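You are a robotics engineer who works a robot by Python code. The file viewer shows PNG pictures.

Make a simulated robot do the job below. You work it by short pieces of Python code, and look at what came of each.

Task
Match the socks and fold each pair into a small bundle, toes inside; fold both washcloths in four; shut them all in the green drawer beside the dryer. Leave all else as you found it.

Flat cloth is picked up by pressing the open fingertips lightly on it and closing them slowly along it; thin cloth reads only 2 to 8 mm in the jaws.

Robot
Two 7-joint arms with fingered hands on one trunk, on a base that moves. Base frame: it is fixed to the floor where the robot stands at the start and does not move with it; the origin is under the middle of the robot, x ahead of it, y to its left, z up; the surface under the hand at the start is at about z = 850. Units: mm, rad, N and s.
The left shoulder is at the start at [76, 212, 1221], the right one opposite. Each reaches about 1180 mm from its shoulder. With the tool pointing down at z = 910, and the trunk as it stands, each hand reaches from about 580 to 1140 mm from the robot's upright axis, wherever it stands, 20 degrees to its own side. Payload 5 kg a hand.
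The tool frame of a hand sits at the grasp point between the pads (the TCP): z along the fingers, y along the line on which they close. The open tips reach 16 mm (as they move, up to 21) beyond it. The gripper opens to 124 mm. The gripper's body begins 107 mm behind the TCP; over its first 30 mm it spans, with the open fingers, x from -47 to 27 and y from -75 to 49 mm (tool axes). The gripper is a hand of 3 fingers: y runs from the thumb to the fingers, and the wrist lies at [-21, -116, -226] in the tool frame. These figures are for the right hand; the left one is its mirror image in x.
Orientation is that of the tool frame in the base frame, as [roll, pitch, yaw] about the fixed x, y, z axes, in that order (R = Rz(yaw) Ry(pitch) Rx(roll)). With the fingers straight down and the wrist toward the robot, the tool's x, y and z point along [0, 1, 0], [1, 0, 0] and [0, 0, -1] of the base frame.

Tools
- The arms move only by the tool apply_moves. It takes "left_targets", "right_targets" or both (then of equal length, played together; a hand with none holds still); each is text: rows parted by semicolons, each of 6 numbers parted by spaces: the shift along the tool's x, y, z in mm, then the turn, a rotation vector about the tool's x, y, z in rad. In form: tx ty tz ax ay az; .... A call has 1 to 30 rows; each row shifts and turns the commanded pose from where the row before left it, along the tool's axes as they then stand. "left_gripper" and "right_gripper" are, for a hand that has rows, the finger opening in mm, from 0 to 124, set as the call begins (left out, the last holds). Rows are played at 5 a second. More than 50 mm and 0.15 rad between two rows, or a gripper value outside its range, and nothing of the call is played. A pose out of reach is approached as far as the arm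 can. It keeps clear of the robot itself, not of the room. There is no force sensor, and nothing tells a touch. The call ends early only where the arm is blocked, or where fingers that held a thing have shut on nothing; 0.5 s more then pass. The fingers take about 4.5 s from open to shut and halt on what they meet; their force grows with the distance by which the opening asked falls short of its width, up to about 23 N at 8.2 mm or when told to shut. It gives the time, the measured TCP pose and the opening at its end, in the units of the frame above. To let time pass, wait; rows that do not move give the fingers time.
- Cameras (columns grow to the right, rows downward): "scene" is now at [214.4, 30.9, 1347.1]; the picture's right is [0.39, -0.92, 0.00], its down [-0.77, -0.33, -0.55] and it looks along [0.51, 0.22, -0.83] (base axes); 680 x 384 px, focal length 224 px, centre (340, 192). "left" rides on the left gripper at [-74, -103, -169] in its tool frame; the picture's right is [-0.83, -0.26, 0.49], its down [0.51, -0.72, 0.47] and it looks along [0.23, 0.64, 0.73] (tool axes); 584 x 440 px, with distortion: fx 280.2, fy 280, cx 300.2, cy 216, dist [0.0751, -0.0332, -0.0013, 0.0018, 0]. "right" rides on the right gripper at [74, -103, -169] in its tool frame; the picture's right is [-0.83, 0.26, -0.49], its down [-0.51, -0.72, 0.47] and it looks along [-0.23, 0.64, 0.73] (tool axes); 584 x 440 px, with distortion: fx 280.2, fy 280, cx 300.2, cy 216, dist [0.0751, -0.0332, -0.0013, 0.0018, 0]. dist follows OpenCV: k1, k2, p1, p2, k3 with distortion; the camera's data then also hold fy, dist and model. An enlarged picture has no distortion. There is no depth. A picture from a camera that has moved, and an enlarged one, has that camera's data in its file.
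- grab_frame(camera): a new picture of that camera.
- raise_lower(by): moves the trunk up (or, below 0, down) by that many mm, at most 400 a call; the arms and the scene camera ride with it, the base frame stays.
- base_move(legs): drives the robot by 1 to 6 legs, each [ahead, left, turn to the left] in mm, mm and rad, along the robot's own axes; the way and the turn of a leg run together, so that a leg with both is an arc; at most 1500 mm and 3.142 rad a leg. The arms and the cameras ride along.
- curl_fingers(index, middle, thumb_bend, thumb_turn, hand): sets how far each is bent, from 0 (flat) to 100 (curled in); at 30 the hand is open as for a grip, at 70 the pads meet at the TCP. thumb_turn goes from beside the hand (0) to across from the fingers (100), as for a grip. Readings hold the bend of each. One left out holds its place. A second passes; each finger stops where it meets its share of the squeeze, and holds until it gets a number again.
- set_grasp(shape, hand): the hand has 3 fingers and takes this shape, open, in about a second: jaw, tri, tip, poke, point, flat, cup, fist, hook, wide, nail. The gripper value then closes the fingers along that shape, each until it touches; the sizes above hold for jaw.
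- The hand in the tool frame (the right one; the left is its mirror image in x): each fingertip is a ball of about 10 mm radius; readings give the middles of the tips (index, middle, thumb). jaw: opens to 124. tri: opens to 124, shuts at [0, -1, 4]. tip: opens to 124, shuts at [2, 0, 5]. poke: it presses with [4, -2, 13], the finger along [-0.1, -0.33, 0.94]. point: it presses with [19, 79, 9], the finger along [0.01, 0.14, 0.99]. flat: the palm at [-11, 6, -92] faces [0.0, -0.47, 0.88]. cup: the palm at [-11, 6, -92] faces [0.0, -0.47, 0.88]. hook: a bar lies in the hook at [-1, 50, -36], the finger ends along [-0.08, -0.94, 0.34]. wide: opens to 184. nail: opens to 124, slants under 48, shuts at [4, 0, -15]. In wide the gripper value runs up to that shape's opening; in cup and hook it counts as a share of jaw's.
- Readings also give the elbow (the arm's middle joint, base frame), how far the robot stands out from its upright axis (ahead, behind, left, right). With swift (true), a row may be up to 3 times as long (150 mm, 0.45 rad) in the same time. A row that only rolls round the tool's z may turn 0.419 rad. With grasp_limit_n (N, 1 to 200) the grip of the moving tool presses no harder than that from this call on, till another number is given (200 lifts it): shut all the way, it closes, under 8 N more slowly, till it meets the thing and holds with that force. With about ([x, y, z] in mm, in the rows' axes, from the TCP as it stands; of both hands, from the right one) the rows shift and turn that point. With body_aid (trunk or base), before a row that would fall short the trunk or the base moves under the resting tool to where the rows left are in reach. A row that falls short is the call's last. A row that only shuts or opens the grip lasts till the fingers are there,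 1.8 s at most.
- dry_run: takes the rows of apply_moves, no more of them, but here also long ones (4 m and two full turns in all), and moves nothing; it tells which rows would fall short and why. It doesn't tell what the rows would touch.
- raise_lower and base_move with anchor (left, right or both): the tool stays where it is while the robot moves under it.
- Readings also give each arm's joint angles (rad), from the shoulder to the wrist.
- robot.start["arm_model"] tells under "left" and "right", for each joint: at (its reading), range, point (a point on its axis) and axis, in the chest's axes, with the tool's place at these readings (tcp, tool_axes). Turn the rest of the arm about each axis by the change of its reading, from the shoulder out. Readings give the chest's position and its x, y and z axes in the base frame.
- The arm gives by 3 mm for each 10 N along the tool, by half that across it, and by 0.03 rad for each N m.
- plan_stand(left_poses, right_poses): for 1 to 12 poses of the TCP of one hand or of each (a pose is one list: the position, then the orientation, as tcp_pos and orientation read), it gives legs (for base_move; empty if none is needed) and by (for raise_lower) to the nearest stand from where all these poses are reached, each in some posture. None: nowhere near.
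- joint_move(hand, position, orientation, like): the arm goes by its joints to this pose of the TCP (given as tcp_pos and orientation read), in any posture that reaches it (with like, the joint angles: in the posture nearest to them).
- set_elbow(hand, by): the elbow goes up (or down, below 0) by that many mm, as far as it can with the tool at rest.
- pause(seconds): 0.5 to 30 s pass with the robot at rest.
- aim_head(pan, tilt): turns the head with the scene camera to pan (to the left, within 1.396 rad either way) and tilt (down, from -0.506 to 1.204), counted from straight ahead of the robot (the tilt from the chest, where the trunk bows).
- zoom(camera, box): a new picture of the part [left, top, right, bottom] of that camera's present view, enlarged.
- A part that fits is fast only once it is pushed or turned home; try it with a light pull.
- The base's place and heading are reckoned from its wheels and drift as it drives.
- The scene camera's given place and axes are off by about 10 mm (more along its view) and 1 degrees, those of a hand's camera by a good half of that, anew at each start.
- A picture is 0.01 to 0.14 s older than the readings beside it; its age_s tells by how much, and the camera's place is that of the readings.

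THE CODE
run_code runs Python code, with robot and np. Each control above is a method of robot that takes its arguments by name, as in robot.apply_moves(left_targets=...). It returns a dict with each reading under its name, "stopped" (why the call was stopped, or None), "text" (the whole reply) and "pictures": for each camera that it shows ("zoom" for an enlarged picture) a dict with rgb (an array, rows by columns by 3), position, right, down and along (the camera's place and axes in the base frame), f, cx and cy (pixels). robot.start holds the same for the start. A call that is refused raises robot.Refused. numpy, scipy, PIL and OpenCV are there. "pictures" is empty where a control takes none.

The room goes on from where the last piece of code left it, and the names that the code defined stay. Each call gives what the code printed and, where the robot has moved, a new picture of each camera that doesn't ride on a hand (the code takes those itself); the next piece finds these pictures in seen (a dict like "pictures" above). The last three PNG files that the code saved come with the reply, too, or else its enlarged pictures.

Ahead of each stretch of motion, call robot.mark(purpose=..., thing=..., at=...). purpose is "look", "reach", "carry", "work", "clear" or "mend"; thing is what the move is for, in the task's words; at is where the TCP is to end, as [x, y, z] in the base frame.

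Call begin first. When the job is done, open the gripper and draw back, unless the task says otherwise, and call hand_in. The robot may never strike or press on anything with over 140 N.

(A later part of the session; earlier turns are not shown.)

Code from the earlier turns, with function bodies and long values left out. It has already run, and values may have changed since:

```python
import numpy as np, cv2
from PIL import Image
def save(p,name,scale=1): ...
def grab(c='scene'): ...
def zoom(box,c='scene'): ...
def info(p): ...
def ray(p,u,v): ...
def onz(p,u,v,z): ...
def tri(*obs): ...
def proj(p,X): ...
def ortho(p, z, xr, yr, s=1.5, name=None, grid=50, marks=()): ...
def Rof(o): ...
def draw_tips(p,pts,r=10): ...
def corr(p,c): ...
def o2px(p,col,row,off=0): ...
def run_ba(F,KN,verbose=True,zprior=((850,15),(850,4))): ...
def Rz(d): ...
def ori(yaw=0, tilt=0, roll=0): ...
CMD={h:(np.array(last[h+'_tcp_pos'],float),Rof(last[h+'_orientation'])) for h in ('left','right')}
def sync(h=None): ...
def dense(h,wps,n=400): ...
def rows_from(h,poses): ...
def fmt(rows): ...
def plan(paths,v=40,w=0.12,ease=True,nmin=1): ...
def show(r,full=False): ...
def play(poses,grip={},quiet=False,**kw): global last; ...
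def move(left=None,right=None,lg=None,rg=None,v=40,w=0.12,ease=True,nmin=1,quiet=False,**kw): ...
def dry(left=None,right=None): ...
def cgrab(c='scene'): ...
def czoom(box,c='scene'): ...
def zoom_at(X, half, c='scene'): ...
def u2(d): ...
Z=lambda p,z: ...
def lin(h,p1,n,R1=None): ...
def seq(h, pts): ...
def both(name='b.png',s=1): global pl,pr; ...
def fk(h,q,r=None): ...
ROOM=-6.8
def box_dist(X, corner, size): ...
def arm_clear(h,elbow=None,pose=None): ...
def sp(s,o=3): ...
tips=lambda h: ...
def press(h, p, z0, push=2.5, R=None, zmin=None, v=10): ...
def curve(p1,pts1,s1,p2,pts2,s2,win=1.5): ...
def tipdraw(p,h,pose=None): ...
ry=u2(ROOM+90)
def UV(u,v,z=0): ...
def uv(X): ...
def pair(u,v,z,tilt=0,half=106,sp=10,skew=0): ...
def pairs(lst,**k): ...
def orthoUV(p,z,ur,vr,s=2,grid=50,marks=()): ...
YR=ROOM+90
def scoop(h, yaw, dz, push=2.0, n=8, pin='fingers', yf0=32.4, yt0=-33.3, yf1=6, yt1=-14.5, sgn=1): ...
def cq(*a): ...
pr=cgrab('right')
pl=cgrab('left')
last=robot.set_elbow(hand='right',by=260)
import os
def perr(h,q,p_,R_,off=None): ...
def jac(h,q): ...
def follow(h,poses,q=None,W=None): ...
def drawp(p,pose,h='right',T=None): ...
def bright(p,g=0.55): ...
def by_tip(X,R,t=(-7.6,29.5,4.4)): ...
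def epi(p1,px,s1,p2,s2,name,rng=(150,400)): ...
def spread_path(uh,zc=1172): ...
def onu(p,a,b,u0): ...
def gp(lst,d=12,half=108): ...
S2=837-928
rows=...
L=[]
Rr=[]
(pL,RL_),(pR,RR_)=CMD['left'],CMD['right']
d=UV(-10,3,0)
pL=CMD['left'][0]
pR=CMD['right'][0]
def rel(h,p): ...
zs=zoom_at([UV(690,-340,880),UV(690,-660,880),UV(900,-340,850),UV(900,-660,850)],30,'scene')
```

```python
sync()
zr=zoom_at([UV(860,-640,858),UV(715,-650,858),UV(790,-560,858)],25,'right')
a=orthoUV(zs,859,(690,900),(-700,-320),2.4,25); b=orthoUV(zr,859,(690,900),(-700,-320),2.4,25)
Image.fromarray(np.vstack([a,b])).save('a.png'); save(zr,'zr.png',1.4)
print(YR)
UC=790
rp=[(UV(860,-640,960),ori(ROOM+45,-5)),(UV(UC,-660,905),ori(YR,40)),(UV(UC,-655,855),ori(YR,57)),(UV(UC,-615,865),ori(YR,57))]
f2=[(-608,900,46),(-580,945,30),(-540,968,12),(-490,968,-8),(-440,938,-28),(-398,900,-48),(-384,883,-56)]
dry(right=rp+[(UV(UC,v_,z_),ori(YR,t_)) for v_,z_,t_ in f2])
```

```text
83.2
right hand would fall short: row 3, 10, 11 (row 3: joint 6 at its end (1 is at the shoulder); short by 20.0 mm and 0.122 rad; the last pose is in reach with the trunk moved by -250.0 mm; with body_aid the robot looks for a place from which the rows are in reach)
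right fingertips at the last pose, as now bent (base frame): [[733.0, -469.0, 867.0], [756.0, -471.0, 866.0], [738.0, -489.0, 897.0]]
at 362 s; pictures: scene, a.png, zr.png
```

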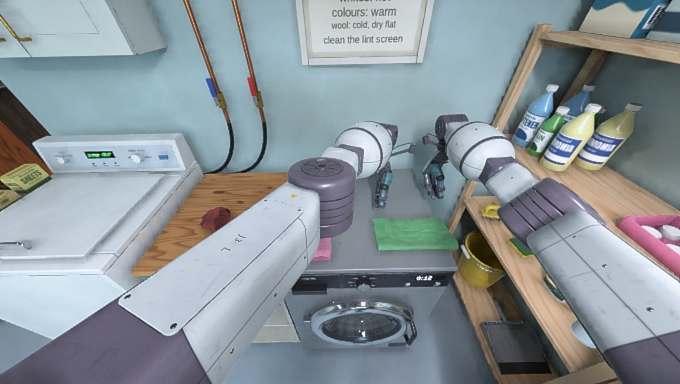

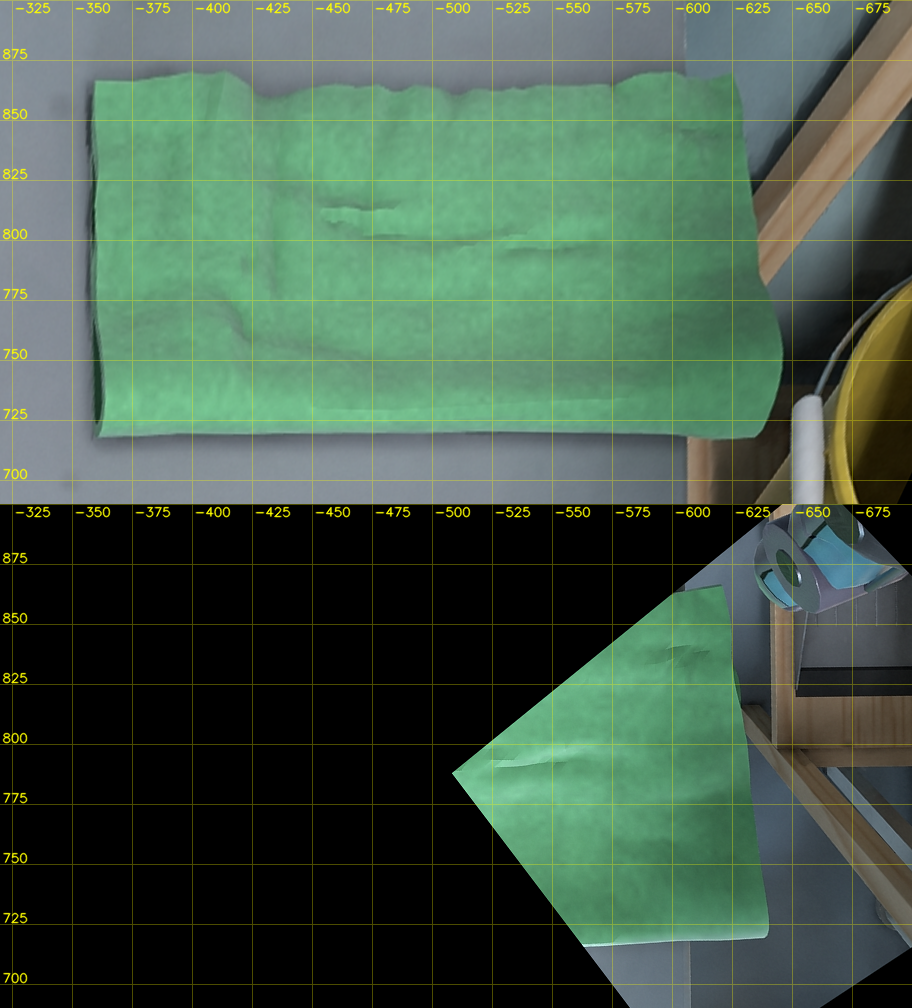

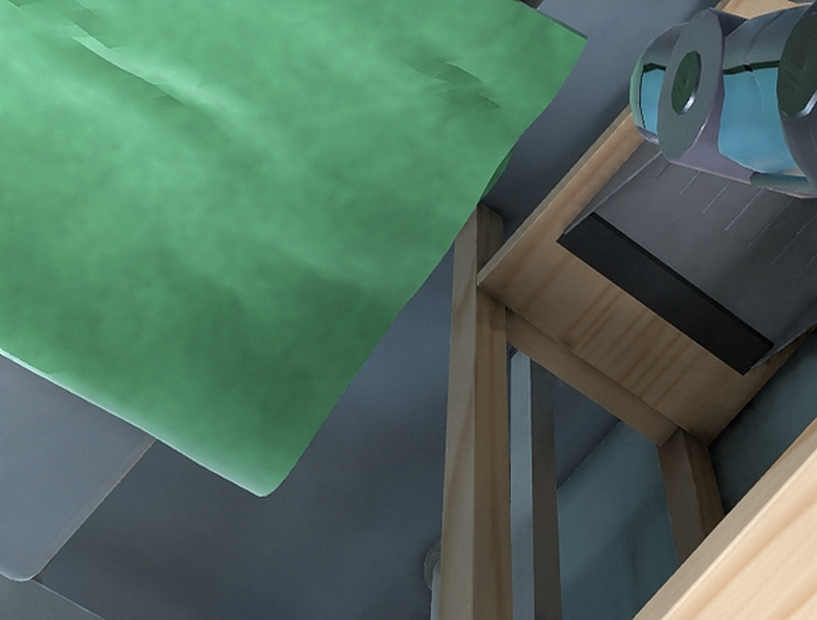

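```python
UC=778
for roll in (-12,-22):
    rp=[(UV(860,-630,965),ori(ROOM+40,-8,roll*0.4)),(UV(UC+5,-662,915),ori(YR-8,35,roll)),(UV(UC,-655,855),ori(YR,57,roll)),(UV(UC,-610,870),ori(YR,57,roll))]
    allp=rp+[(UV(UC,v_,z_),ori(YR,t_,roll)) for v_,z_,t_ in f2]
    print('roll',roll); dry(right=allp)
    Q=plan({'right':allp},40,0.12); F=follow('right',Q['right'])
    for k in range(0,len(F),3): print(uv(Q['right'][k][0]).round(),F[k][0].round(2),F[k][1].round(),sorted(arm_clear('right',F[k][1],Q['right'][k]).items(),key=lambda x:x[1])[:2])
```

```text
roll -12
right hand would fall short: row 10, 11 (row 10: the arm would meet the other arm; short by 40.0 mm and 0.244 rad; the last pose is in reach with the trunk moved by -250.0 mm; with body_aid the robot looks for a place from which the rows are in reach)
right fingertips at the last pose, as now bent (base frame): [[722.0, -469.0, 866.0], [745.0, -467.0, 868.0], [727.0, -487.0, 897.0]]
[ 910. -607.  944.] [ 1.44  0.45 -0.86  0.7   0.94 -1.71 -0.1 ] [ 461. -693. 1193.] [('dryer', 262), ('shelf', 277)]
[ 892. -616.  957.] [ 1.29  0.63 -0.78  1.11  1.01 -1.61 -0.15] [ 391. -765. 1157.] [('shelf', 197), ('sink', 229)]
[ 872. -625.  964.] [ 1.14  0.78 -0.68  1.38  1.1  -1.42 -0.29] [ 319. -815. 1136.] [('shelf', 139), ('sink', 185)]
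[ 849. -635.  964.] [ 0.97  0.89 -0.56  1.5   1.3  -1.2  -0.55] [ 251. -847. 1122.] [('shelf', 110), ('sink', 162)]
[ 818. -648.  952.] [ 0.79  0.94 -0.4   1.48  1.65 -1.11 -0.98] [ 198. -858. 1105.] [('shelf', 94), ('sink', 145)]
[ 792. -659.  932.] [ 0.67  0.89 -0.26  1.35  1.96 -1.23 -1.43] [ 179. -843. 1073.] [('shelf', 67), ('sink', 113)]
[ 781. -662.  900.] [ 0.71  0.77 -0.21  1.07  2.15 -1.5  -1.76] [ 212. -808. 1044.] [('shelf', 27), ('sink', 84)]
[ 778. -651.  856.] [ 0.89  0.61 -0.23  0.58  2.24 -1.82 -1.98] [ 294. -759. 1041.] [('shelf', 17), ('sink', 86)]
[ 778. -608.  903.] [ 0.74  0.71 -0.24  1.07  2.18 -1.55 -1.77] [ 230. -788. 1030.] [('sink', 70), ('shelf', 71)]
[ 778. -572.  952.] [ 0.76  0.82 -0.34  1.41  1.96 -1.37 -1.53] [ 215. -825. 1065.] [('sink', 105), ('shelf', 118)]
[ 778. -529.  968.] [ 0.88  0.86 -0.51  1.61  1.66 -1.33 -1.27] [ 238. -837. 1096.] [('shelf', 123), ('sink', 136)]
[ 778. -482.  967.] [ 1.03  0.8  -0.71  1.73  1.34 -1.42 -1.02] [ 289. -819. 1110.] [('shelf', 134), ('sink', 154)]
[ 778. -436.  935.] [ 1.13  0.67 -0.93  1.74  1.03 -1.58 -0.86] [ 348. -772. 1106.] [('sink', 165), ('shelf', 185)]
[ 778. -397.  899.] [ 1.21  0.51 -1.14  1.65  0.79 -1.75 -0.77] [ 401. -707. 1100.] [('sink', 181), ('dryer', 191)]
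roll -22
right hand would fall short: row 10, 11 (row 10: the arm would meet the other arm; short by 20.0 mm and 0.122 rad; another posture of the arm reaches the last pose; with body_aid the robot looks for a place from which the rows are in reach)
right fingertips at the last pose, as now bent (base frame): [[723.0, -470.0, 865.0], [746.0, -464.0, 869.0], [728.0, -487.0, 897.0]]
[ 910. -607.  944.] [ 1.44  0.45 -0.86  0.7   0.94 -1.71 -0.1 ] [ 461. -693. 1193.] [('dryer', 262), ('shelf', 277)]
[ 893. -615.  957.] [ 1.29  0.63 -0.79  1.12  0.99 -1.61 -0.14] [ 391. -765. 1158.] [('shelf', 197), ('sink', 230)]
[ 873. -624.  964.] [ 1.14  0.79 -0.71  1.4   1.05 -1.41 -0.27] [ 319. -816. 1138.] [('shelf', 138), ('sink', 187)]
[ 850. -634.  964.] [ 0.97  0.92 -0.6   1.56  1.22 -1.16 -0.5 ] [ 245. -853. 1128.] [('shelf', 106), ('sink', 168)]
[ 820. -647.  953.] [ 0.75  0.99 -0.44  1.57  1.59 -0.96 -0.93] [ 178. -870. 1116.] [('shelf', 94), ('sink', 156)]
[ 793. -659.  933.] [ 0.58  0.94 -0.25  1.47  1.98 -1.02 -1.47] [ 144. -856. 1079.] [('shelf', 68), ('sink', 119)]
[ 782. -662.  903.] [ 0.58  0.81 -0.16  1.22  2.2  -1.3  -1.85] [ 165. -817. 1036.] [('shelf', 38), ('sink', 76)]
[ 778. -654.  855.] [ 0.72  0.65 -0.17  0.8   2.34 -1.63 -2.03] [ 236. -769. 1014.] [('shelf', 21), ('sink', 54)]
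[ 778. -608.  901.] [ 0.62  0.74 -0.19  1.19  2.25 -1.38 -1.87] [ 187. -795. 1019.] [('sink', 59), ('shelf', 76)]
[ 778. -574.  951.] [ 0.65  0.88 -0.31  1.51  2.01 -1.18 -1.63] [ 175. -838. 1065.] [('sink', 105), ('shelf', 109)]
[ 778. -530.  968.] [ 0.8   0.94 -0.5   1.72  1.66 -1.13 -1.34] [ 202. -855. 1102.] [('shelf', 120), ('sink', 142)]
[ 778. -483.  967.] [ 0.97  0.87 -0.71  1.84  1.27 -1.26 -1.06] [ 258. -838. 1113.] [('shelf', 117), ('sink', 153)]
[ 778. -436.  935.] [ 1.09  0.72 -0.92  1.85  0.94 -1.47 -0.91] [ 323. -790. 1102.] [('sink', 153), ('shelf', 164)]
[ 778. -397.  899.] [ 1.16  0.56 -1.13  1.76  0.68 -1.68 -0.84] [ 380. -725. 1090.] [('sink', 163), ('dryer', 185)]
at 362 s; pictures: scene
```

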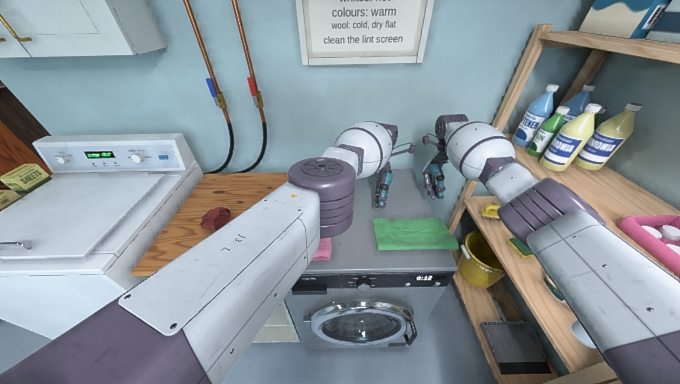

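```python
ROLL=-14; UC=780
rp=[(UV(860,-625,968),ori(ROOM+40,-8,-6)),(UV(UC+8,-640,925),ori(YR-10,30,ROLL))]
lp=[(UV(830,-300,985),ori(ROOM-12,-20)),(UV(770,-125,990),ori(ROOM-5,0))]
dry(left=lp,right=rp)
robot.mark(purpose='reach',thing='green washcloth, end of the strip',at=UV(UC,-615,860).tolist())
r=move(left=lp,right=rp,lg=60,rg=44,v=25,w=0.1); print(arm_clear('left'),arm_clear('right'))
zr=zoom_at([UV(860,-630,858),UV(720,-640,858)],25,'right'); save(zr,'zr.png',1.4)
```

```text
every row is in reach
left fingertips at the last pose, as now bent (base frame): [[765.0, -228.0, 985.0], [770.0, -203.0, 985.0], [730.0, -211.0, 987.0]]
right fingertips at the last pose, as now bent (base frame): [[706.0, -710.0, 928.0], [728.0, -718.0, 933.0], [704.0, -743.0, 912.0]]
t=367.0 stopped=None
 l: [749.5, -215.6, 991.0] err [-0.3, -0.3, 1.0] [-0.001, -0.002, 0.002] open 58.5 tips [[-8.7, 39.5, 5.0], [16.2, 40.1, 5.6], [-0.2, -41.0, 3.2]] elb [505.1, 241.0, 1308.0]
 r: [707.1, -728.9, 925.2] err [0.4, -0.1, 0.2] [-0.007, -0.004, 0.005] open 41.0 tips [[8.2, 31.7, 4.8], [-15.6, 32.1, 4.8], [0.0, -32.9, 4.1]] elb [177.9, -835.1, 1063.1]
  ! left joints allow a turn about the tool's z of: [3.84, -1.92]
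  ! right joints allow a turn about the tool's z of: [1.047, -1.745]
{'washer': 351, 'cab': 320, 'dryer': 306, 'sink': 657, 'shelf': 826} {'washer': 1229, 'cab': 794, 'dryer': 233, 'sink': 103, 'shelf': 74}
at 367 s; pictures: scene, zr.png
```

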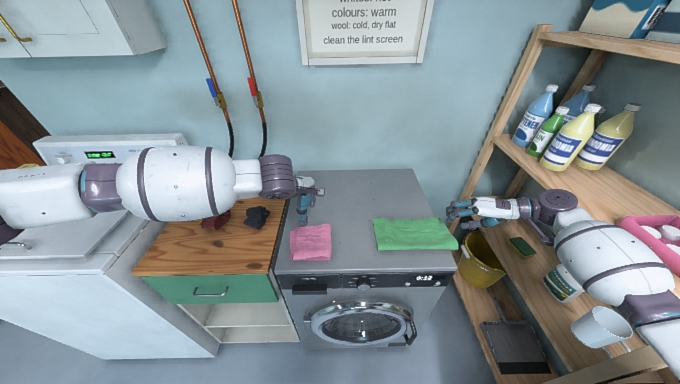

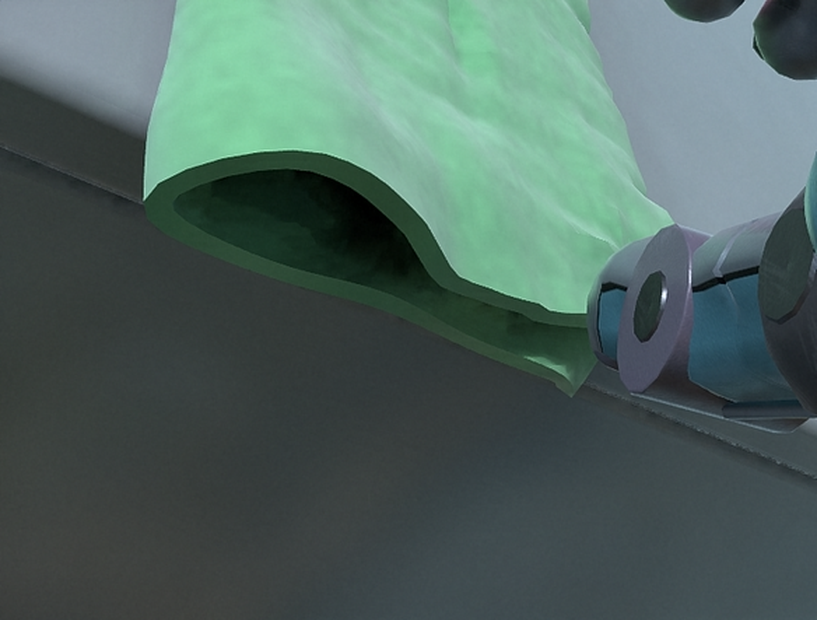

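```python
def onv(p,a,b,v0):
    o,d=ray(p,a,b); return o+(v0-o@ry)/(d@ry)*d
print([uv(onv(zr,a/1.4,b/1.4,-636)).tolist() for a,b in [(150,210),(300,155),(390,315),(455,280),(500,365),(570,395)]])
RP=ori(YR,53,ROLL); TI=(8.2,31.7,4.8)
path=[(UV(UC+2,-646,885),ori(YR-3,47,ROLL)),by_tip(UV(UC-6,-619,881),RP,TI),by_tip(UV(UC-6,-597,878),RP,TI)]
for p_,R_ in path: print(uv(p_),[uv(p_+R_@np.array(t)).tolist() for t in last['right_fingertips']])
```

```text
[[723.9, -636.0, 857.3], [735.5, -636.0, 879.7], [774.0, -636.0, 856.4], [777.8, -636.0, 869.8], [802.6, -636.0, 855.5], [822.6, -636.0, 855.3]]
[ 782. -646.  885.] [[776.6, -619.2, 903.7], [799.5, -624.3, 907.9], [782.0, -665.6, 858.2]]
[ 780.8 -643.4  859.7] [[774.0, -619.0, 881.0], [797.1, -623.4, 884.8], [781.8, -660.0, 831.0]]
[ 780.8 -621.4  856.7] [[774.0, -597.0, 878.0], [797.1, -601.4, 881.8], [781.8, -638.0, 828.0]]
at 367 s; pictures: none, as the robot has not moved
```

```python
r=move(right=path,v=16,w=0.08); print(arm_clear('right'))
p0=CMD['right'][0]
zc=press('right',p0,p0[2]-5,zmin=p0[2]-10); print(arm_clear('right'),[uv(t).tolist() for t in tips('right')])
zr=zoom_at([UV(UC,-620,855)],60,'right'); save(zr,'zr.png',1.4)
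zs=zoom_at([UV(UC,-620,855)],75,'scene'); save(zs,'zs.png',1.3)
```

```text
t=369.0 stopped=None
 l: [749.7, -215.6, 990.9] err [-0.1, -0.3, 0.9] [-0.001, -0.0, 0.002] open 58.5 tips [[-8.7, 39.5, 5.0], [16.2, 40.1, 5.6], [-0.2, -41.0, 3.2]] elb [505.1, 241.0, 1308.0]
 r: [701.6, -709.3, 856.5] err [-0.1, 0.2, -0.2] [-0.002, -0.003, 0.001] open 41.0 tips [[8.2, 31.7, 4.8], [-15.6, 32.1, 4.8], [0.0, -32.9, 4.1]] elb [255.1, -766.0, 1022.1]
  ! right joints allow a turn about the tool's z of: [1.745, -1.047]
{'washer': 1164, 'cab': 743, 'dryer': 147, 'sink': 62, 'shelf': 50}
 z cmd 851.6800156432225 meas 851.7
 z cmd 849.1800156432225 meas 849.2
 z cmd 846.6800156432225 meas 847.5
{'washer': 1158, 'cab': 739, 'dryer': 142, 'sink': 62, 'shelf': 50} [[774.6, -597.0, 868.9], [797.7, -601.5, 872.7], [782.4, -637.9, 818.8]]
at 371 s; pictures: scene, zr.png, zs.png
```

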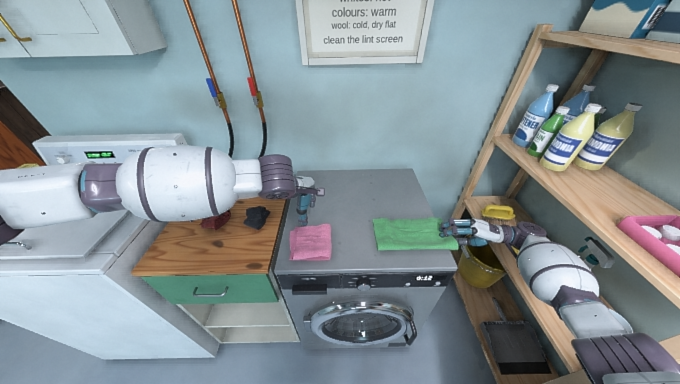

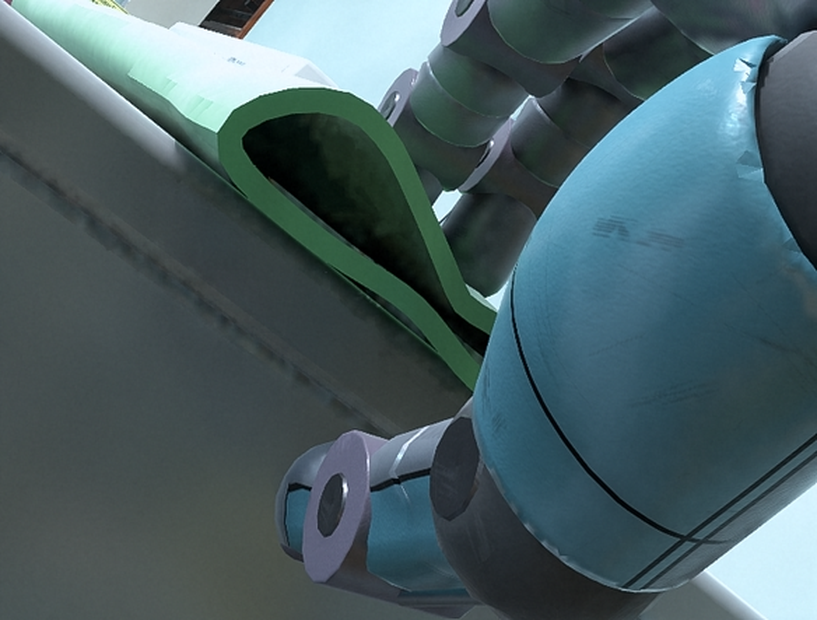

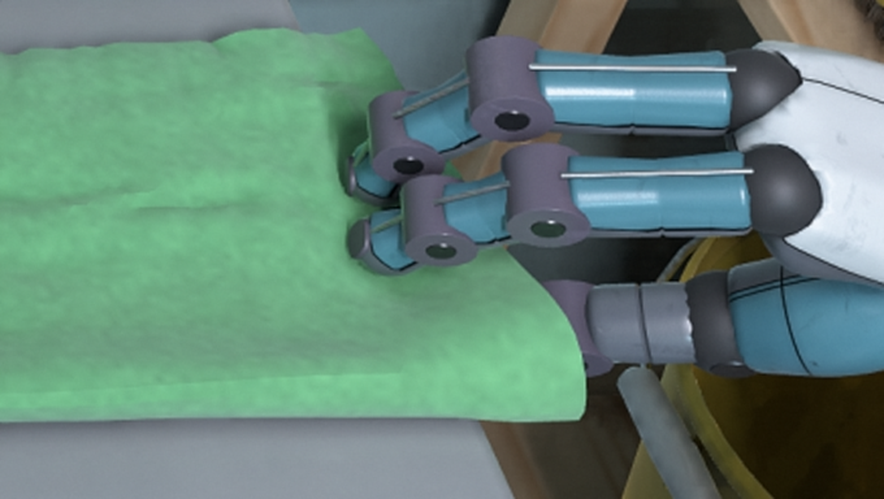

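```python
p0=CMD['right'][0]
r=play({'right':seq('right',[(p0+UV(0,-14,-0.5),3)])},quiet=True)
tip0=CMD['right'][0]+RP@np.array(TI); poses=[]
for i in range(1,11):
    fo=min(1,max(0,(i-0.3)/8.3)); X=tip0+UV(0,-1*min(1,i/4),2+6*min(1,i/7))
    poses.append(by_tip(X,RP,(8.2,31.7+(8-31.7)*fo,4.8)))
r=play({'right':poses},{'right':0}); print(arm_clear('right'),uv(CMD['right'][0]),[uv(t).tolist() for t in tips('right')])
zr=zoom_at([CMD['right'][0]],60,'right'); save(zr,'zr.png',1.4)
zs=zoom_at([UV(690,-340,880),UV(690,-660,880),UV(900,-340,850),UV(900,-660,850)],30,'scene'); save(zs,'zs.png',1.5)
Image.fromarray(orthoUV(zs,859,(690,900),(-700,-320),2.4,25)).save('a.png')
```

```text
t=374.6 stopped=None
 l: [749.3, -215.6, 990.7] err [-0.5, -0.3, 0.7] [0.002, 0.0, 0.002] open 58.5 tips [[-8.7, 39.5, 5.0], [16.2, 40.1, 5.6], [-0.2, -41.0, 3.2]] elb [505.1, 241.0, 1308.0]
 r: [701.7, -710.2, 873.5] err [0.1, -0.0, 0.4] [-0.001, -0.005, 0.002] open 0.0 tips [[6.3, 5.3, 5.5], [-15.6, 5.1, 5.2], [-3.2, -15.0, 4.4]] elb [249.1, -769.9, 1022.0]
  ! right joints allow a turn about the tool's z of: [1.745, -1.222]
{'washer': 1169, 'cab': 748, 'dryer': 154, 'sink': 62, 'shelf': 49} [ 780.8 -622.1  873.1] [[776.1, -613.4, 873.6], [797.3, -618.1, 876.9], [785.0, -628.4, 859.4]]
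at 375 s; pictures: scene, zr.png, zs.png, a.png
```

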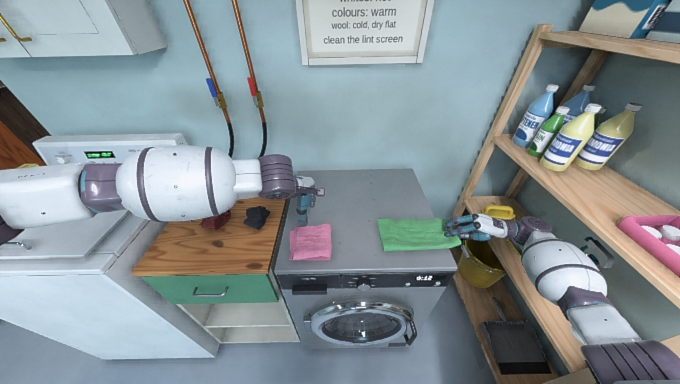

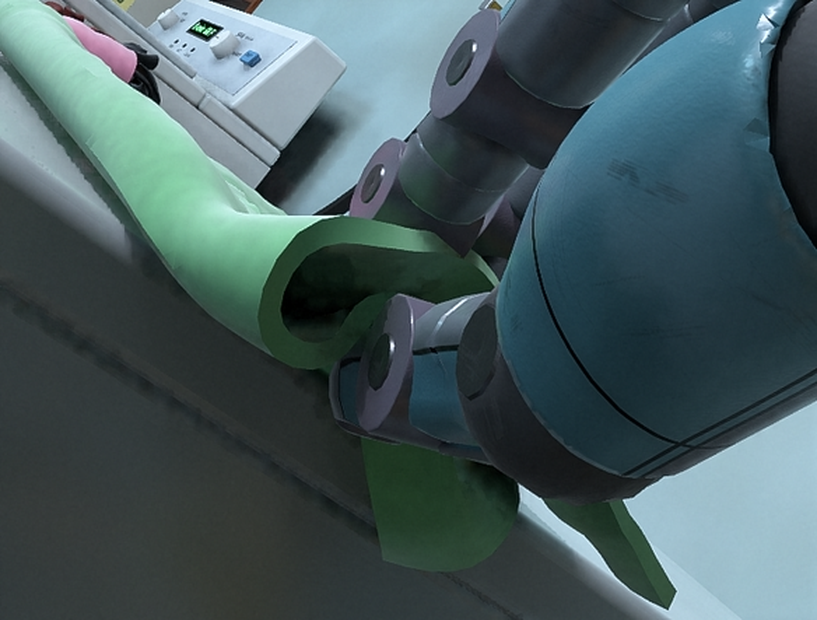

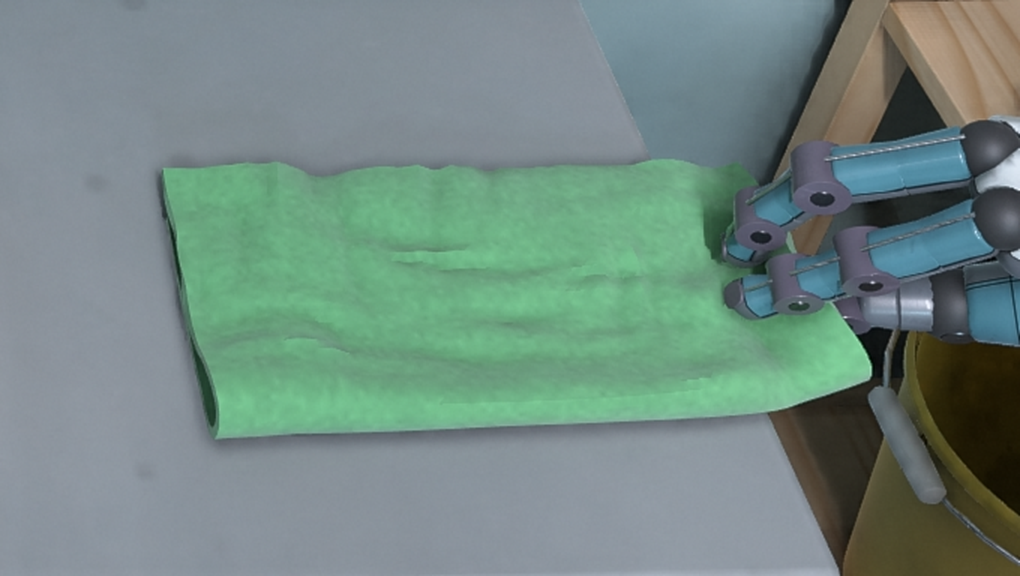

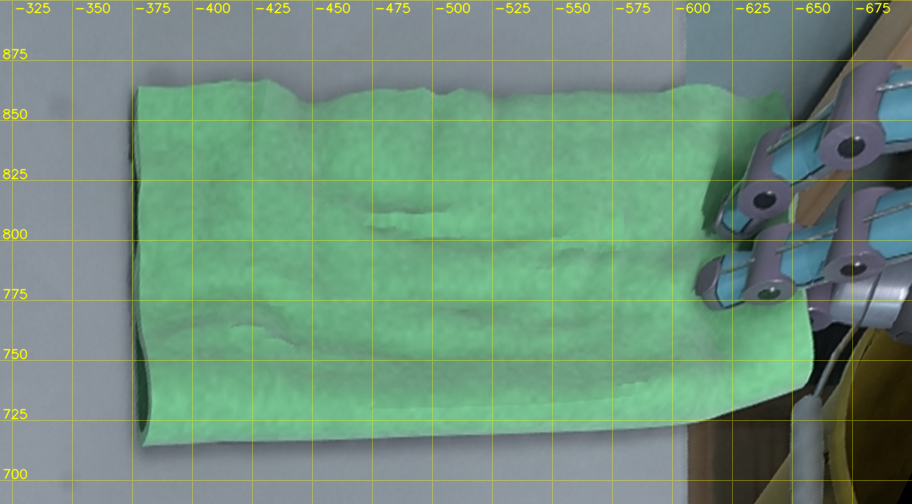

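```python
f2=[(780,-620,903,44),(780,-598,945,30),(779,-558,968,12),(778,-510,968,-8),(777,-460,939,-28),(776,-421,902,-47),(776,-407,887,-54)]
path=[(UV(u_,v_,z_),ori(YR,t_,ROLL)) for u_,v_,z_,t_ in f2]
d_=dry(right=path)
if 'every row' in d_['text']:
    robot.mark(purpose='work',thing='green washcloth, second fold',at=path[-1][0].tolist())
    r=move(right=path,v=17,w=0.085); print(arm_clear('right'))
    zs=zoom_at([UV(690,-340,880),UV(690,-600,880),UV(900,-340,850),UV(900,-600,850)],30,'scene'); save(zs,'zs.png',1.5)
    both('b.png',1.3)
```

```text
every row is in reach
right fingertips at the last pose, as now bent (base frame): [[715.0, -499.0, 880.0], [741.0, -497.0, 882.0], [724.0, -508.0, 897.0]]
t=380.3 stopped=None
 l: [749.4, -215.7, 991.0] err [-0.4, -0.4, 1.0] [-0.001, -0.0, 0.002] open 58.5 tips [[-8.7, 39.5, 5.0], [16.2, 40.1, 5.6], [-0.2, -41.0, 3.2]] elb [505.1, 241.0, 1308.0]
 r: [723.4, -496.0, 887.7] err [1.0, 0.0, 0.7] [0.004, 0.003, 0.0] open 0.0 tips [[9.4, 1.2, 5.2], [-16.2, 0.7, 4.0], [-0.1, -16.7, 4.9]] elb [401.1, -702.2, 1095.0]
  ! right joints allow a turn about the tool's z of: [3.84, -1.571]
{'washer': 722, 'cab': 340, 'dryer': 177, 'sink': 176, 'shelf': 260}
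at 380 s; pictures: scene, zs.png, b.png
```

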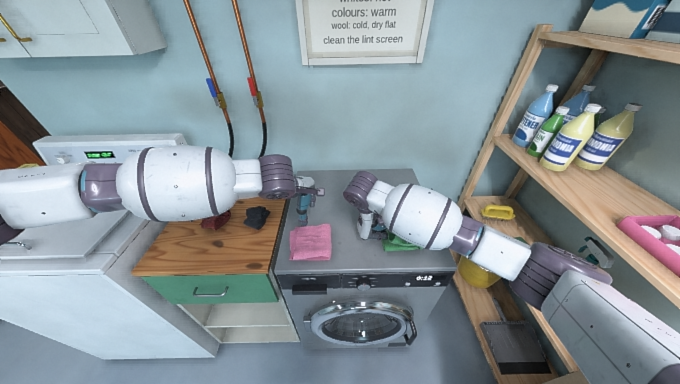

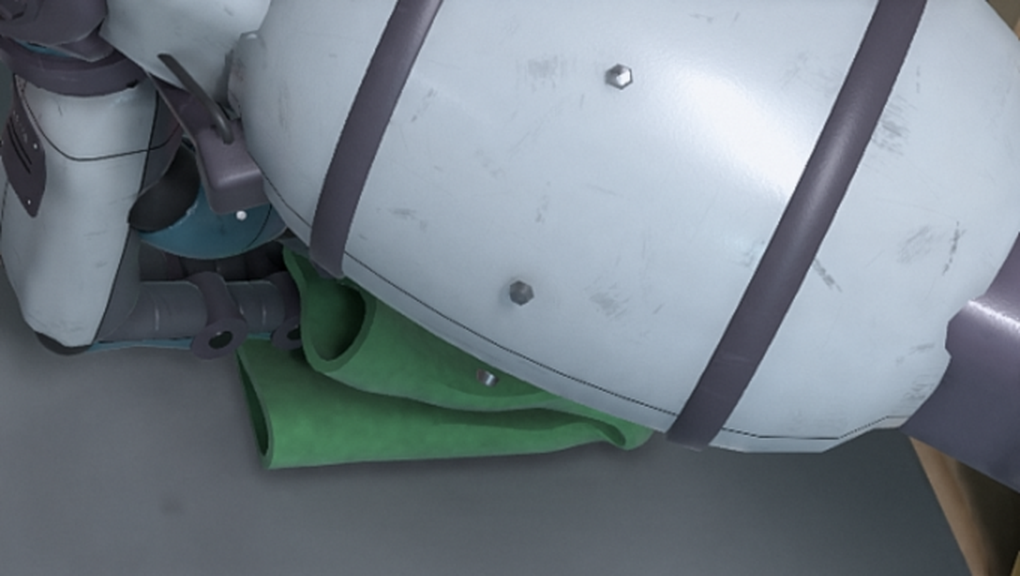

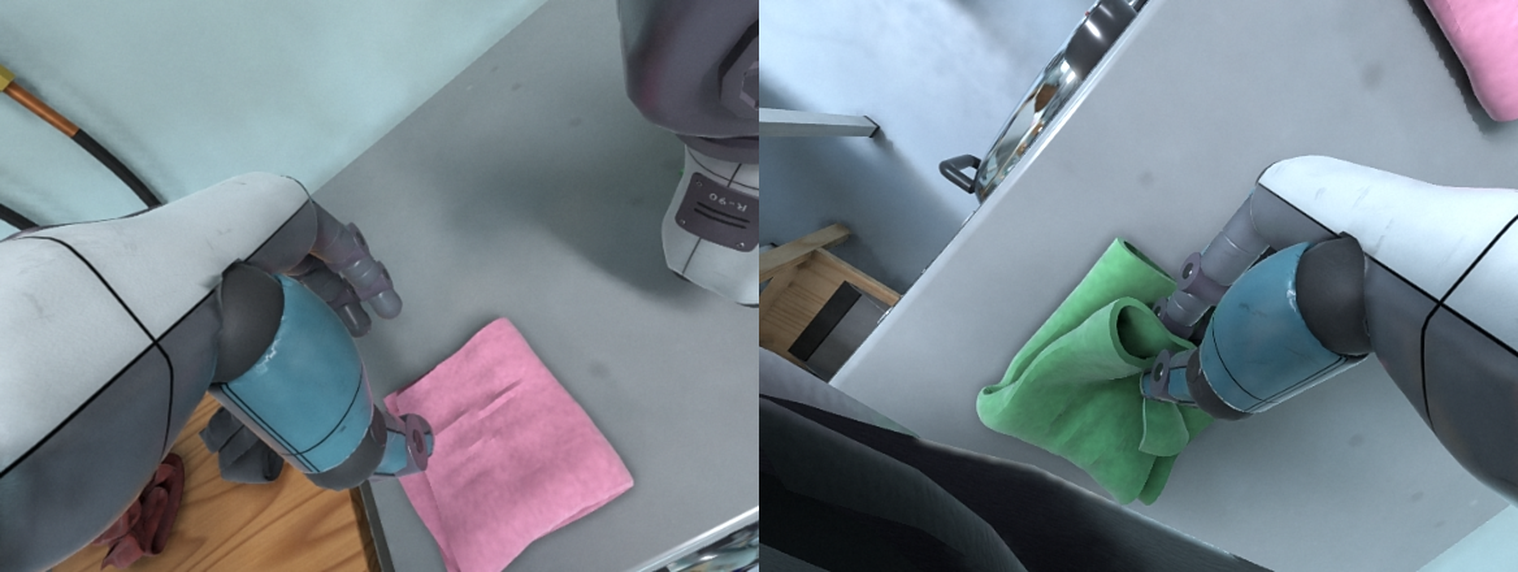

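```python
zr=zoom_at([UV(710,-375,870),UV(710,-525,870),UV(860,-525,870),UV(860,-380,870)],20,'right'); save(bright(zr,0.8),'zr.png',1.6)
for n,a,b in [('lower end',(268,465),(1117,240)),('upper end',(330,370),(1115,300)),('fold',(632,445),(980,392))]:
    X,e=tri((zs,a[0]/1.5,a[1]/1.5),(pr,b[0]/1.3-584,b[1]/1.3)); print(n,uv(X),e)
Image.fromarray(orthoUV(zr,868,(680,900),(-580,-330),3,25)).save('a.png')
```

```text
lower end [ 716.  -384.7  857.5] [0.5, 0.5]
upper end [ 724.5 -401.5  898.5] [0.2, 0.2]
fold [ 719.2 -509.2  862.2] [0.3, 0.3]
at 380 s; pictures: zr.png, a.png
```

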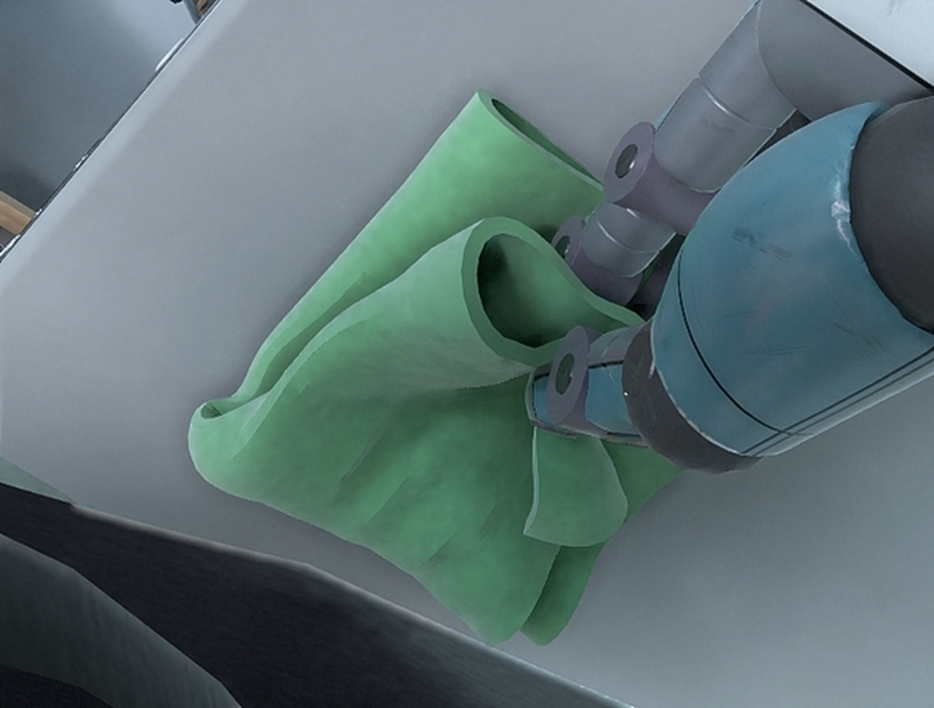

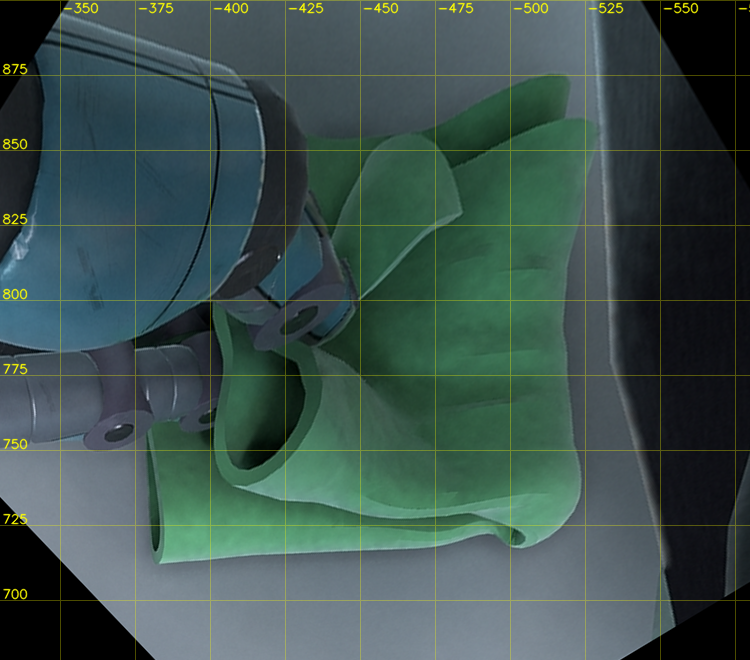

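```python
p0,R0r=CMD['right']
rp=seq('right',[(p0+UV(0,3,7),2),(p0+UV(0,14,13),2),(p0+UV(0,40,17),2),(p0+UV(0,58,34),2,ori(YR,-46,ROLL)),(p0+UV(0,58,62),2,ori(YR-4,-32,ROLL)),(p0+UV(0,50,85),3,ori(YR-12,-14,ROLL))])
lp=plan({'left':[(UV(700,20,995),ori(ROOM-3,8)),(UV(600,170,960),ori(ROOM,25))]},30,0.1,nmin=13)['left']
print(len(rp),len(lp))
while len(rp)<len(lp): rp.append(rp[-1])
robot.mark(purpose='clear',thing='green washcloth',at=rp[-1][0].tolist())
r=play({'left':lp,'right':rp},{'right':26,'left':50}); print(arm_clear('left'),arm_clear('right'))
zs=zoom_at([UV(690,-340,880),UV(690,-560,880),UV(900,-340,850),UV(900,-560,850)],30,'scene'); save(zs,'zs.png',1.5)
both('b.png',1.3)
```

```text
13 13
t=383.6 stopped=None
 l: [615.5, 98.2, 960.1] err [-0.4, 0.4, 0.1] [0.002, 0.001, -0.002] open 49.5 tips [[-7.6, 34.7, 4.9], [15.3, 33.7, 5.1], [0.5, -35.5, 4.0]] elb [169.1, 436.0, 1334.0]
 r: [729.5, -445.5, 972.7] err [1.2, 0.9, 0.7] [-0.005, -0.004, -0.002] open 27.2 tips [[9.4, 22.6, 5.3], [-14.6, 22.9, 3.9], [0.1, -24.1, 4.0]] elb [345.1, -745.1, 1072.0]
  ! left joints allow a turn about the tool's z of: [0.698, -1.745]
  ! right joints allow a turn about the tool's z of: [3.142, -2.967]
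{'washer': 329, 'cab': 301, 'dryer': 344, 'sink': 814, 'shelf': 1111} {'washer': 858, 'cab': 495, 'dryer': 218, 'sink': 131, 'shelf': 211}
at 384 s; pictures: scene, zs.png, b.png
```

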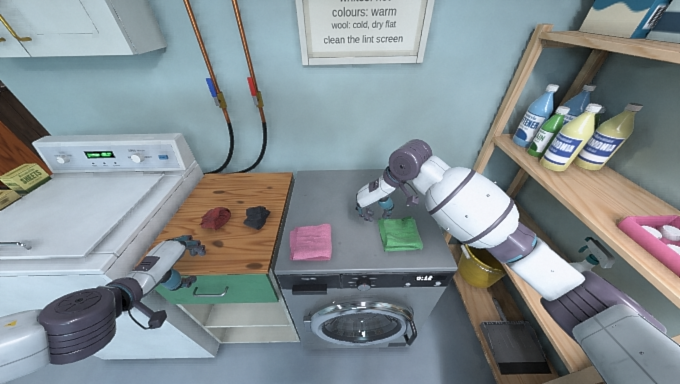

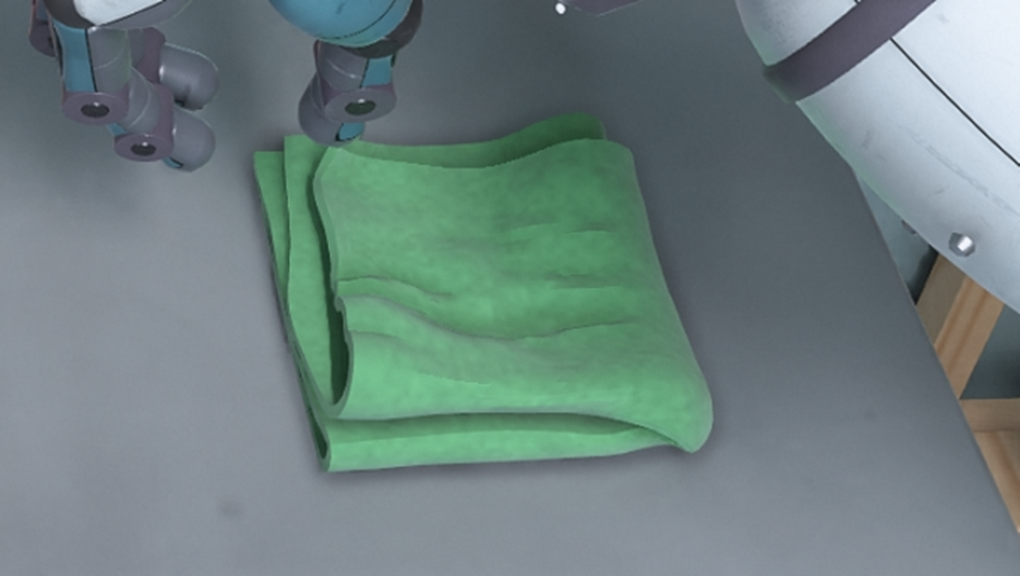

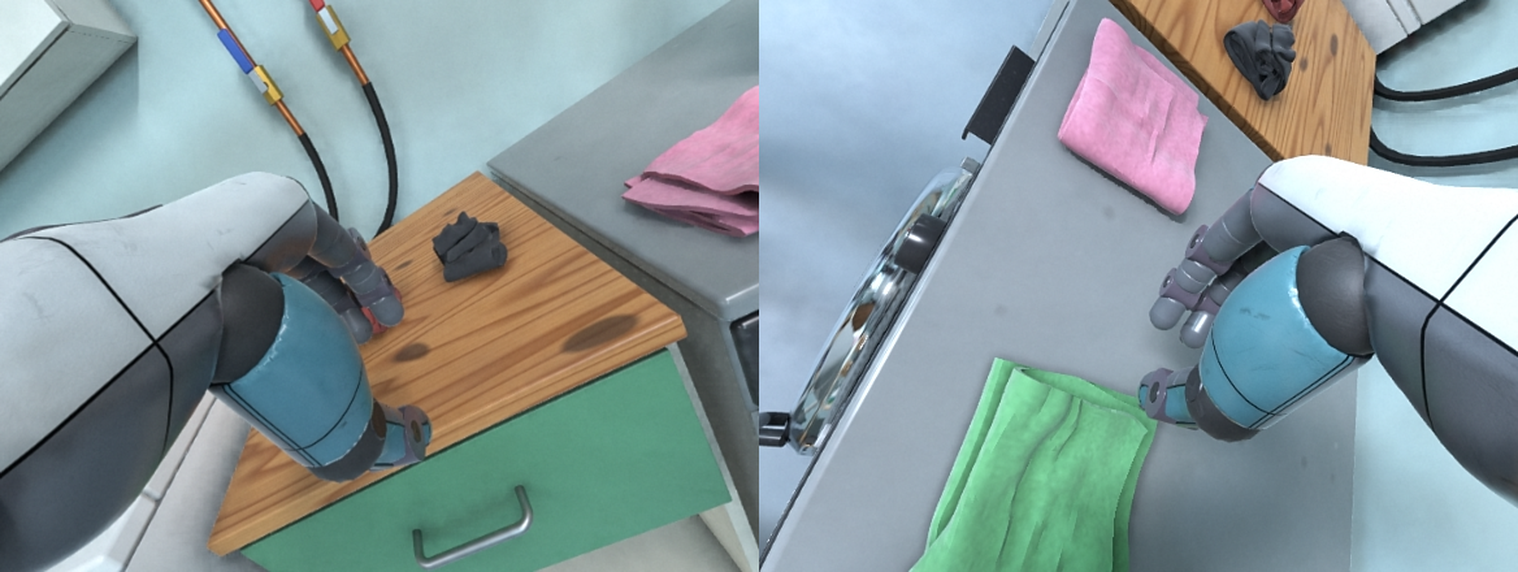

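```python
Hc=UV(635,230,740)
zs=zoom_at([Hc],85,'scene'); save(zs,'zs.png',1.5)
zl=zoom_at([Hc],75,'left'); save(zl,'zl.png',1.5)
z3=zoom_at([UV(640,-20,860),UV(640,-560,860),UV(900,-20,850),UV(900,-560,850)],10,'scene')
Image.fromarray(orthoUV(z3,862,(600,900),(-580,0),1.9,25)).save('a.png')
print(len(os.listdir('pics')), sorted(os.listdir('pics'))[:10])
```

```text
1162 ['000_left.json', '000_left.png', '000_right.json', '000_right.png', '000_scene.json', '000_scene.png', '001_scene.json', '001_scene.png', '002_scene.json', '002_scene.png']
at 384 s; pictures: zs.png, zl.png, a.png
```

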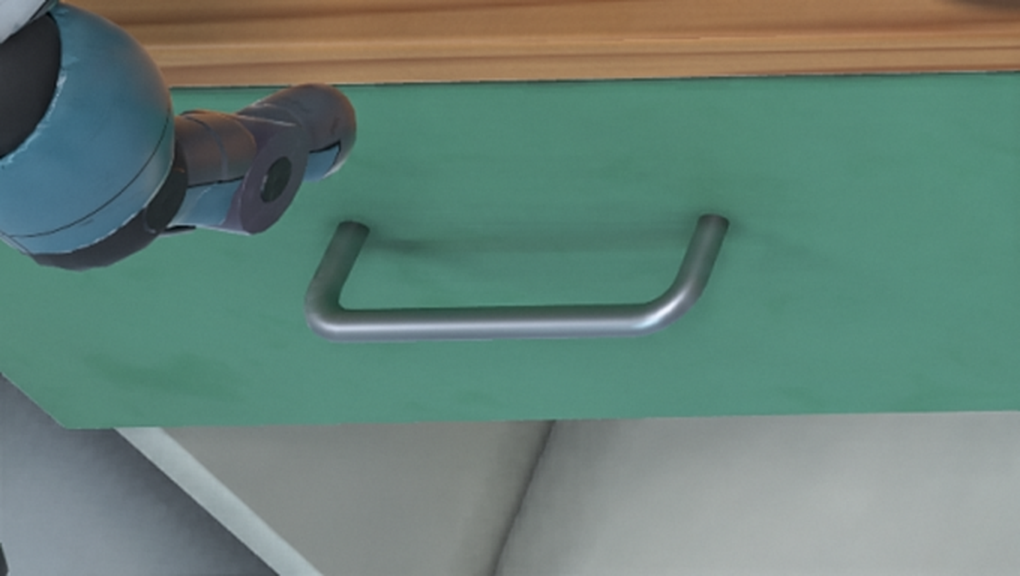

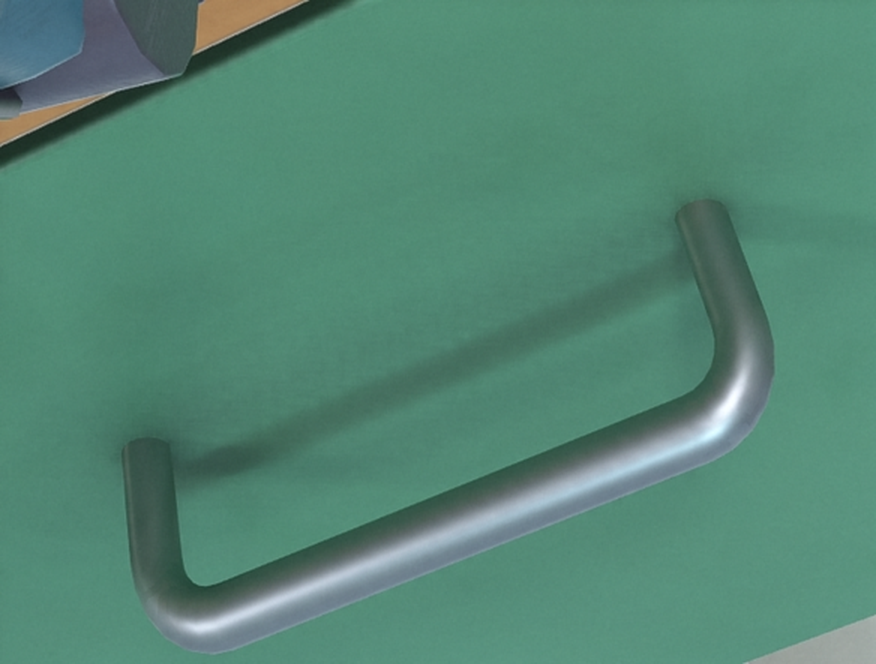

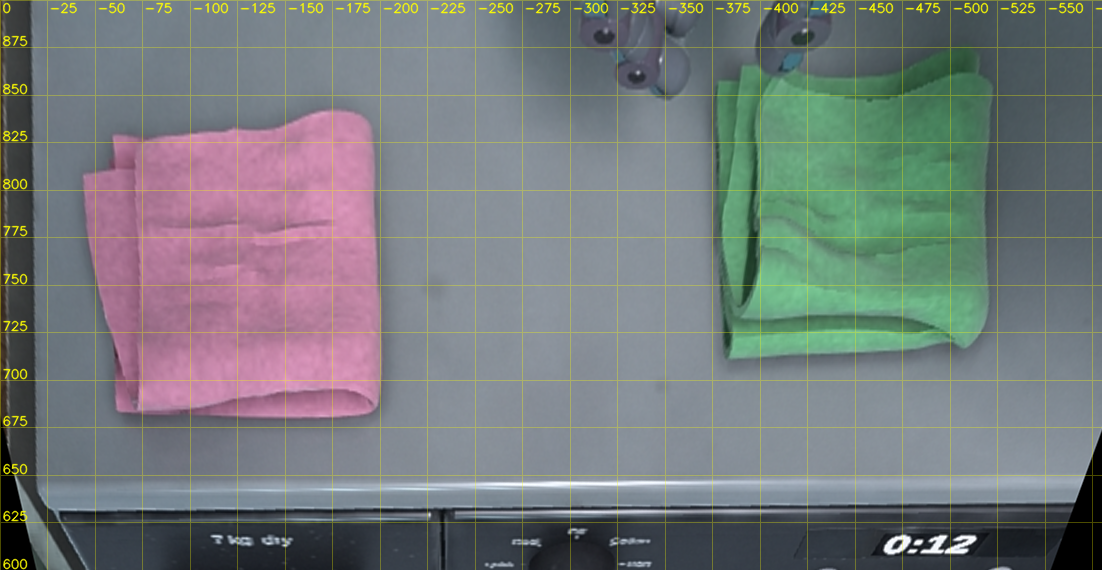

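```python
for n,a,b in [('Lbase',(353,230),(146,452)),('Rbase',(714,222),(703,213)),('Lcorner',(325,320),(182,612)),('Rcorner',(668,311),(728,412))]:
    X,e=tri((zs,a[0]/1.5,a[1]/1.5),(zl,b[0]/1.5,b[1]/1.5)); print(n,uv(X),e)
print('bar dia',68/1.5*np.linalg.norm(Hc-zl['position'])/zl['f'], uv(zl['position']), uv(zs['position']))
ps=cgrab('scene')
for n,a,b in [('front TR',(269,274),(668,348)),('front BR',(277.5,302),(731,501)),('top corner R',(268.5,272),(684,325)),('top corner L',(132,274),(210,550))]:
    X,e=tri((ps,*a),(pl,b[0]/1.3,b[1]/1.3)); print(n,uv(X),e)
print(last['stands out'],last['chest position'],uv(last['chest position']))
print({k:v for k,v in robot.start.items() if k in ('stands out','chest position','trunk travel left (down, up)')})
```

```text
Lbase [657.8 292.4 732.5] [1.5, 1.5]
Rbase [652.9 175.1 744. ] [1.4, 1.4]
Lcorner [629.2 286.6 734. ] [1.3, 1.3]
Rcorner [630.5 184.9 731.8] [2.3, 2.3]
bar dia 13.899077927317736 [ 437.9   96.1 1078.8] [ 258.  -239.7 1511.9]
front TR [665.   14.6 810.4] [1.1, 1.1]
front BR [654.   21.7 615.3] [2.0, 2.0]
top corner R [652.2   5.8 841.9] [0.5, 0.5]
top corner L [648.9 457.8 843.2] [2.8, 2.8]
[720.0, 260.0, 770.0, 560.0] [74.9, -248.8, 1347.7] [ 103.8 -238.2 1347.7]
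{'trunk travel left (down, up)': [-415.0, 148.0], 'stands out': [830.0, 260.0, 550.0, 360.0], 'chest position': [58.2, -0.0, 1230.1]}
at 384 s; pictures: none, as the robot has not moved
```

```python
for z in (728,735,742):
    print(z,'left',[uv(onz(zl,a/1.5,b/1.5,z)).tolist() for a,b in [(146,452),(703,213),(300,585),(600,467)]])
    print(z,'scene',[uv(onz(zs,a/1.5,b/1.5,z)).tolist() for a,b in [(353,230),(714,222),(400,324),(600,320)]])
d=np.linalg.norm(UV(622,230,735)-zl['position']); print(d, zl['f'], 59/1.5*d/zl['f'], 30/1.5*np.linalg.norm(UV(622,230,735)-zs['position'])/zs['f'])
```

```text
728 left [[659.2, 293.6, 728.0], [661.4, 178.3, 728.0], [628.5, 265.6, 728.0], [629.1, 208.4, 728.0]]
728 scene [[661.4, 296.9, 728.0], [662.6, 184.7, 728.0], [631.8, 268.2, 728.0], [632.3, 207.6, 728.0]]
735 left [[654.8, 289.7, 735.0], [656.9, 176.6, 735.0], [624.7, 262.2, 735.0], [625.3, 206.2, 735.0]]
735 scene [[657.8, 292.2, 735.0], [659.0, 180.9, 735.0], [628.5, 263.6, 735.0], [629.0, 203.6, 735.0]]
742 left [[650.4, 285.8, 742.0], [652.4, 175.0, 742.0], [620.9, 258.8, 742.0], [621.5, 203.9, 742.0]]
742 scene [[654.2, 287.4, 742.0], [655.4, 177.1, 742.0], [625.1, 259.1, 742.0], [625.6, 199.7, 742.0]]
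412.28518162107673 1350.8 12.005145452395384 11.146985429253915
at 384 s; pictures: none, as the robot has not moved
```

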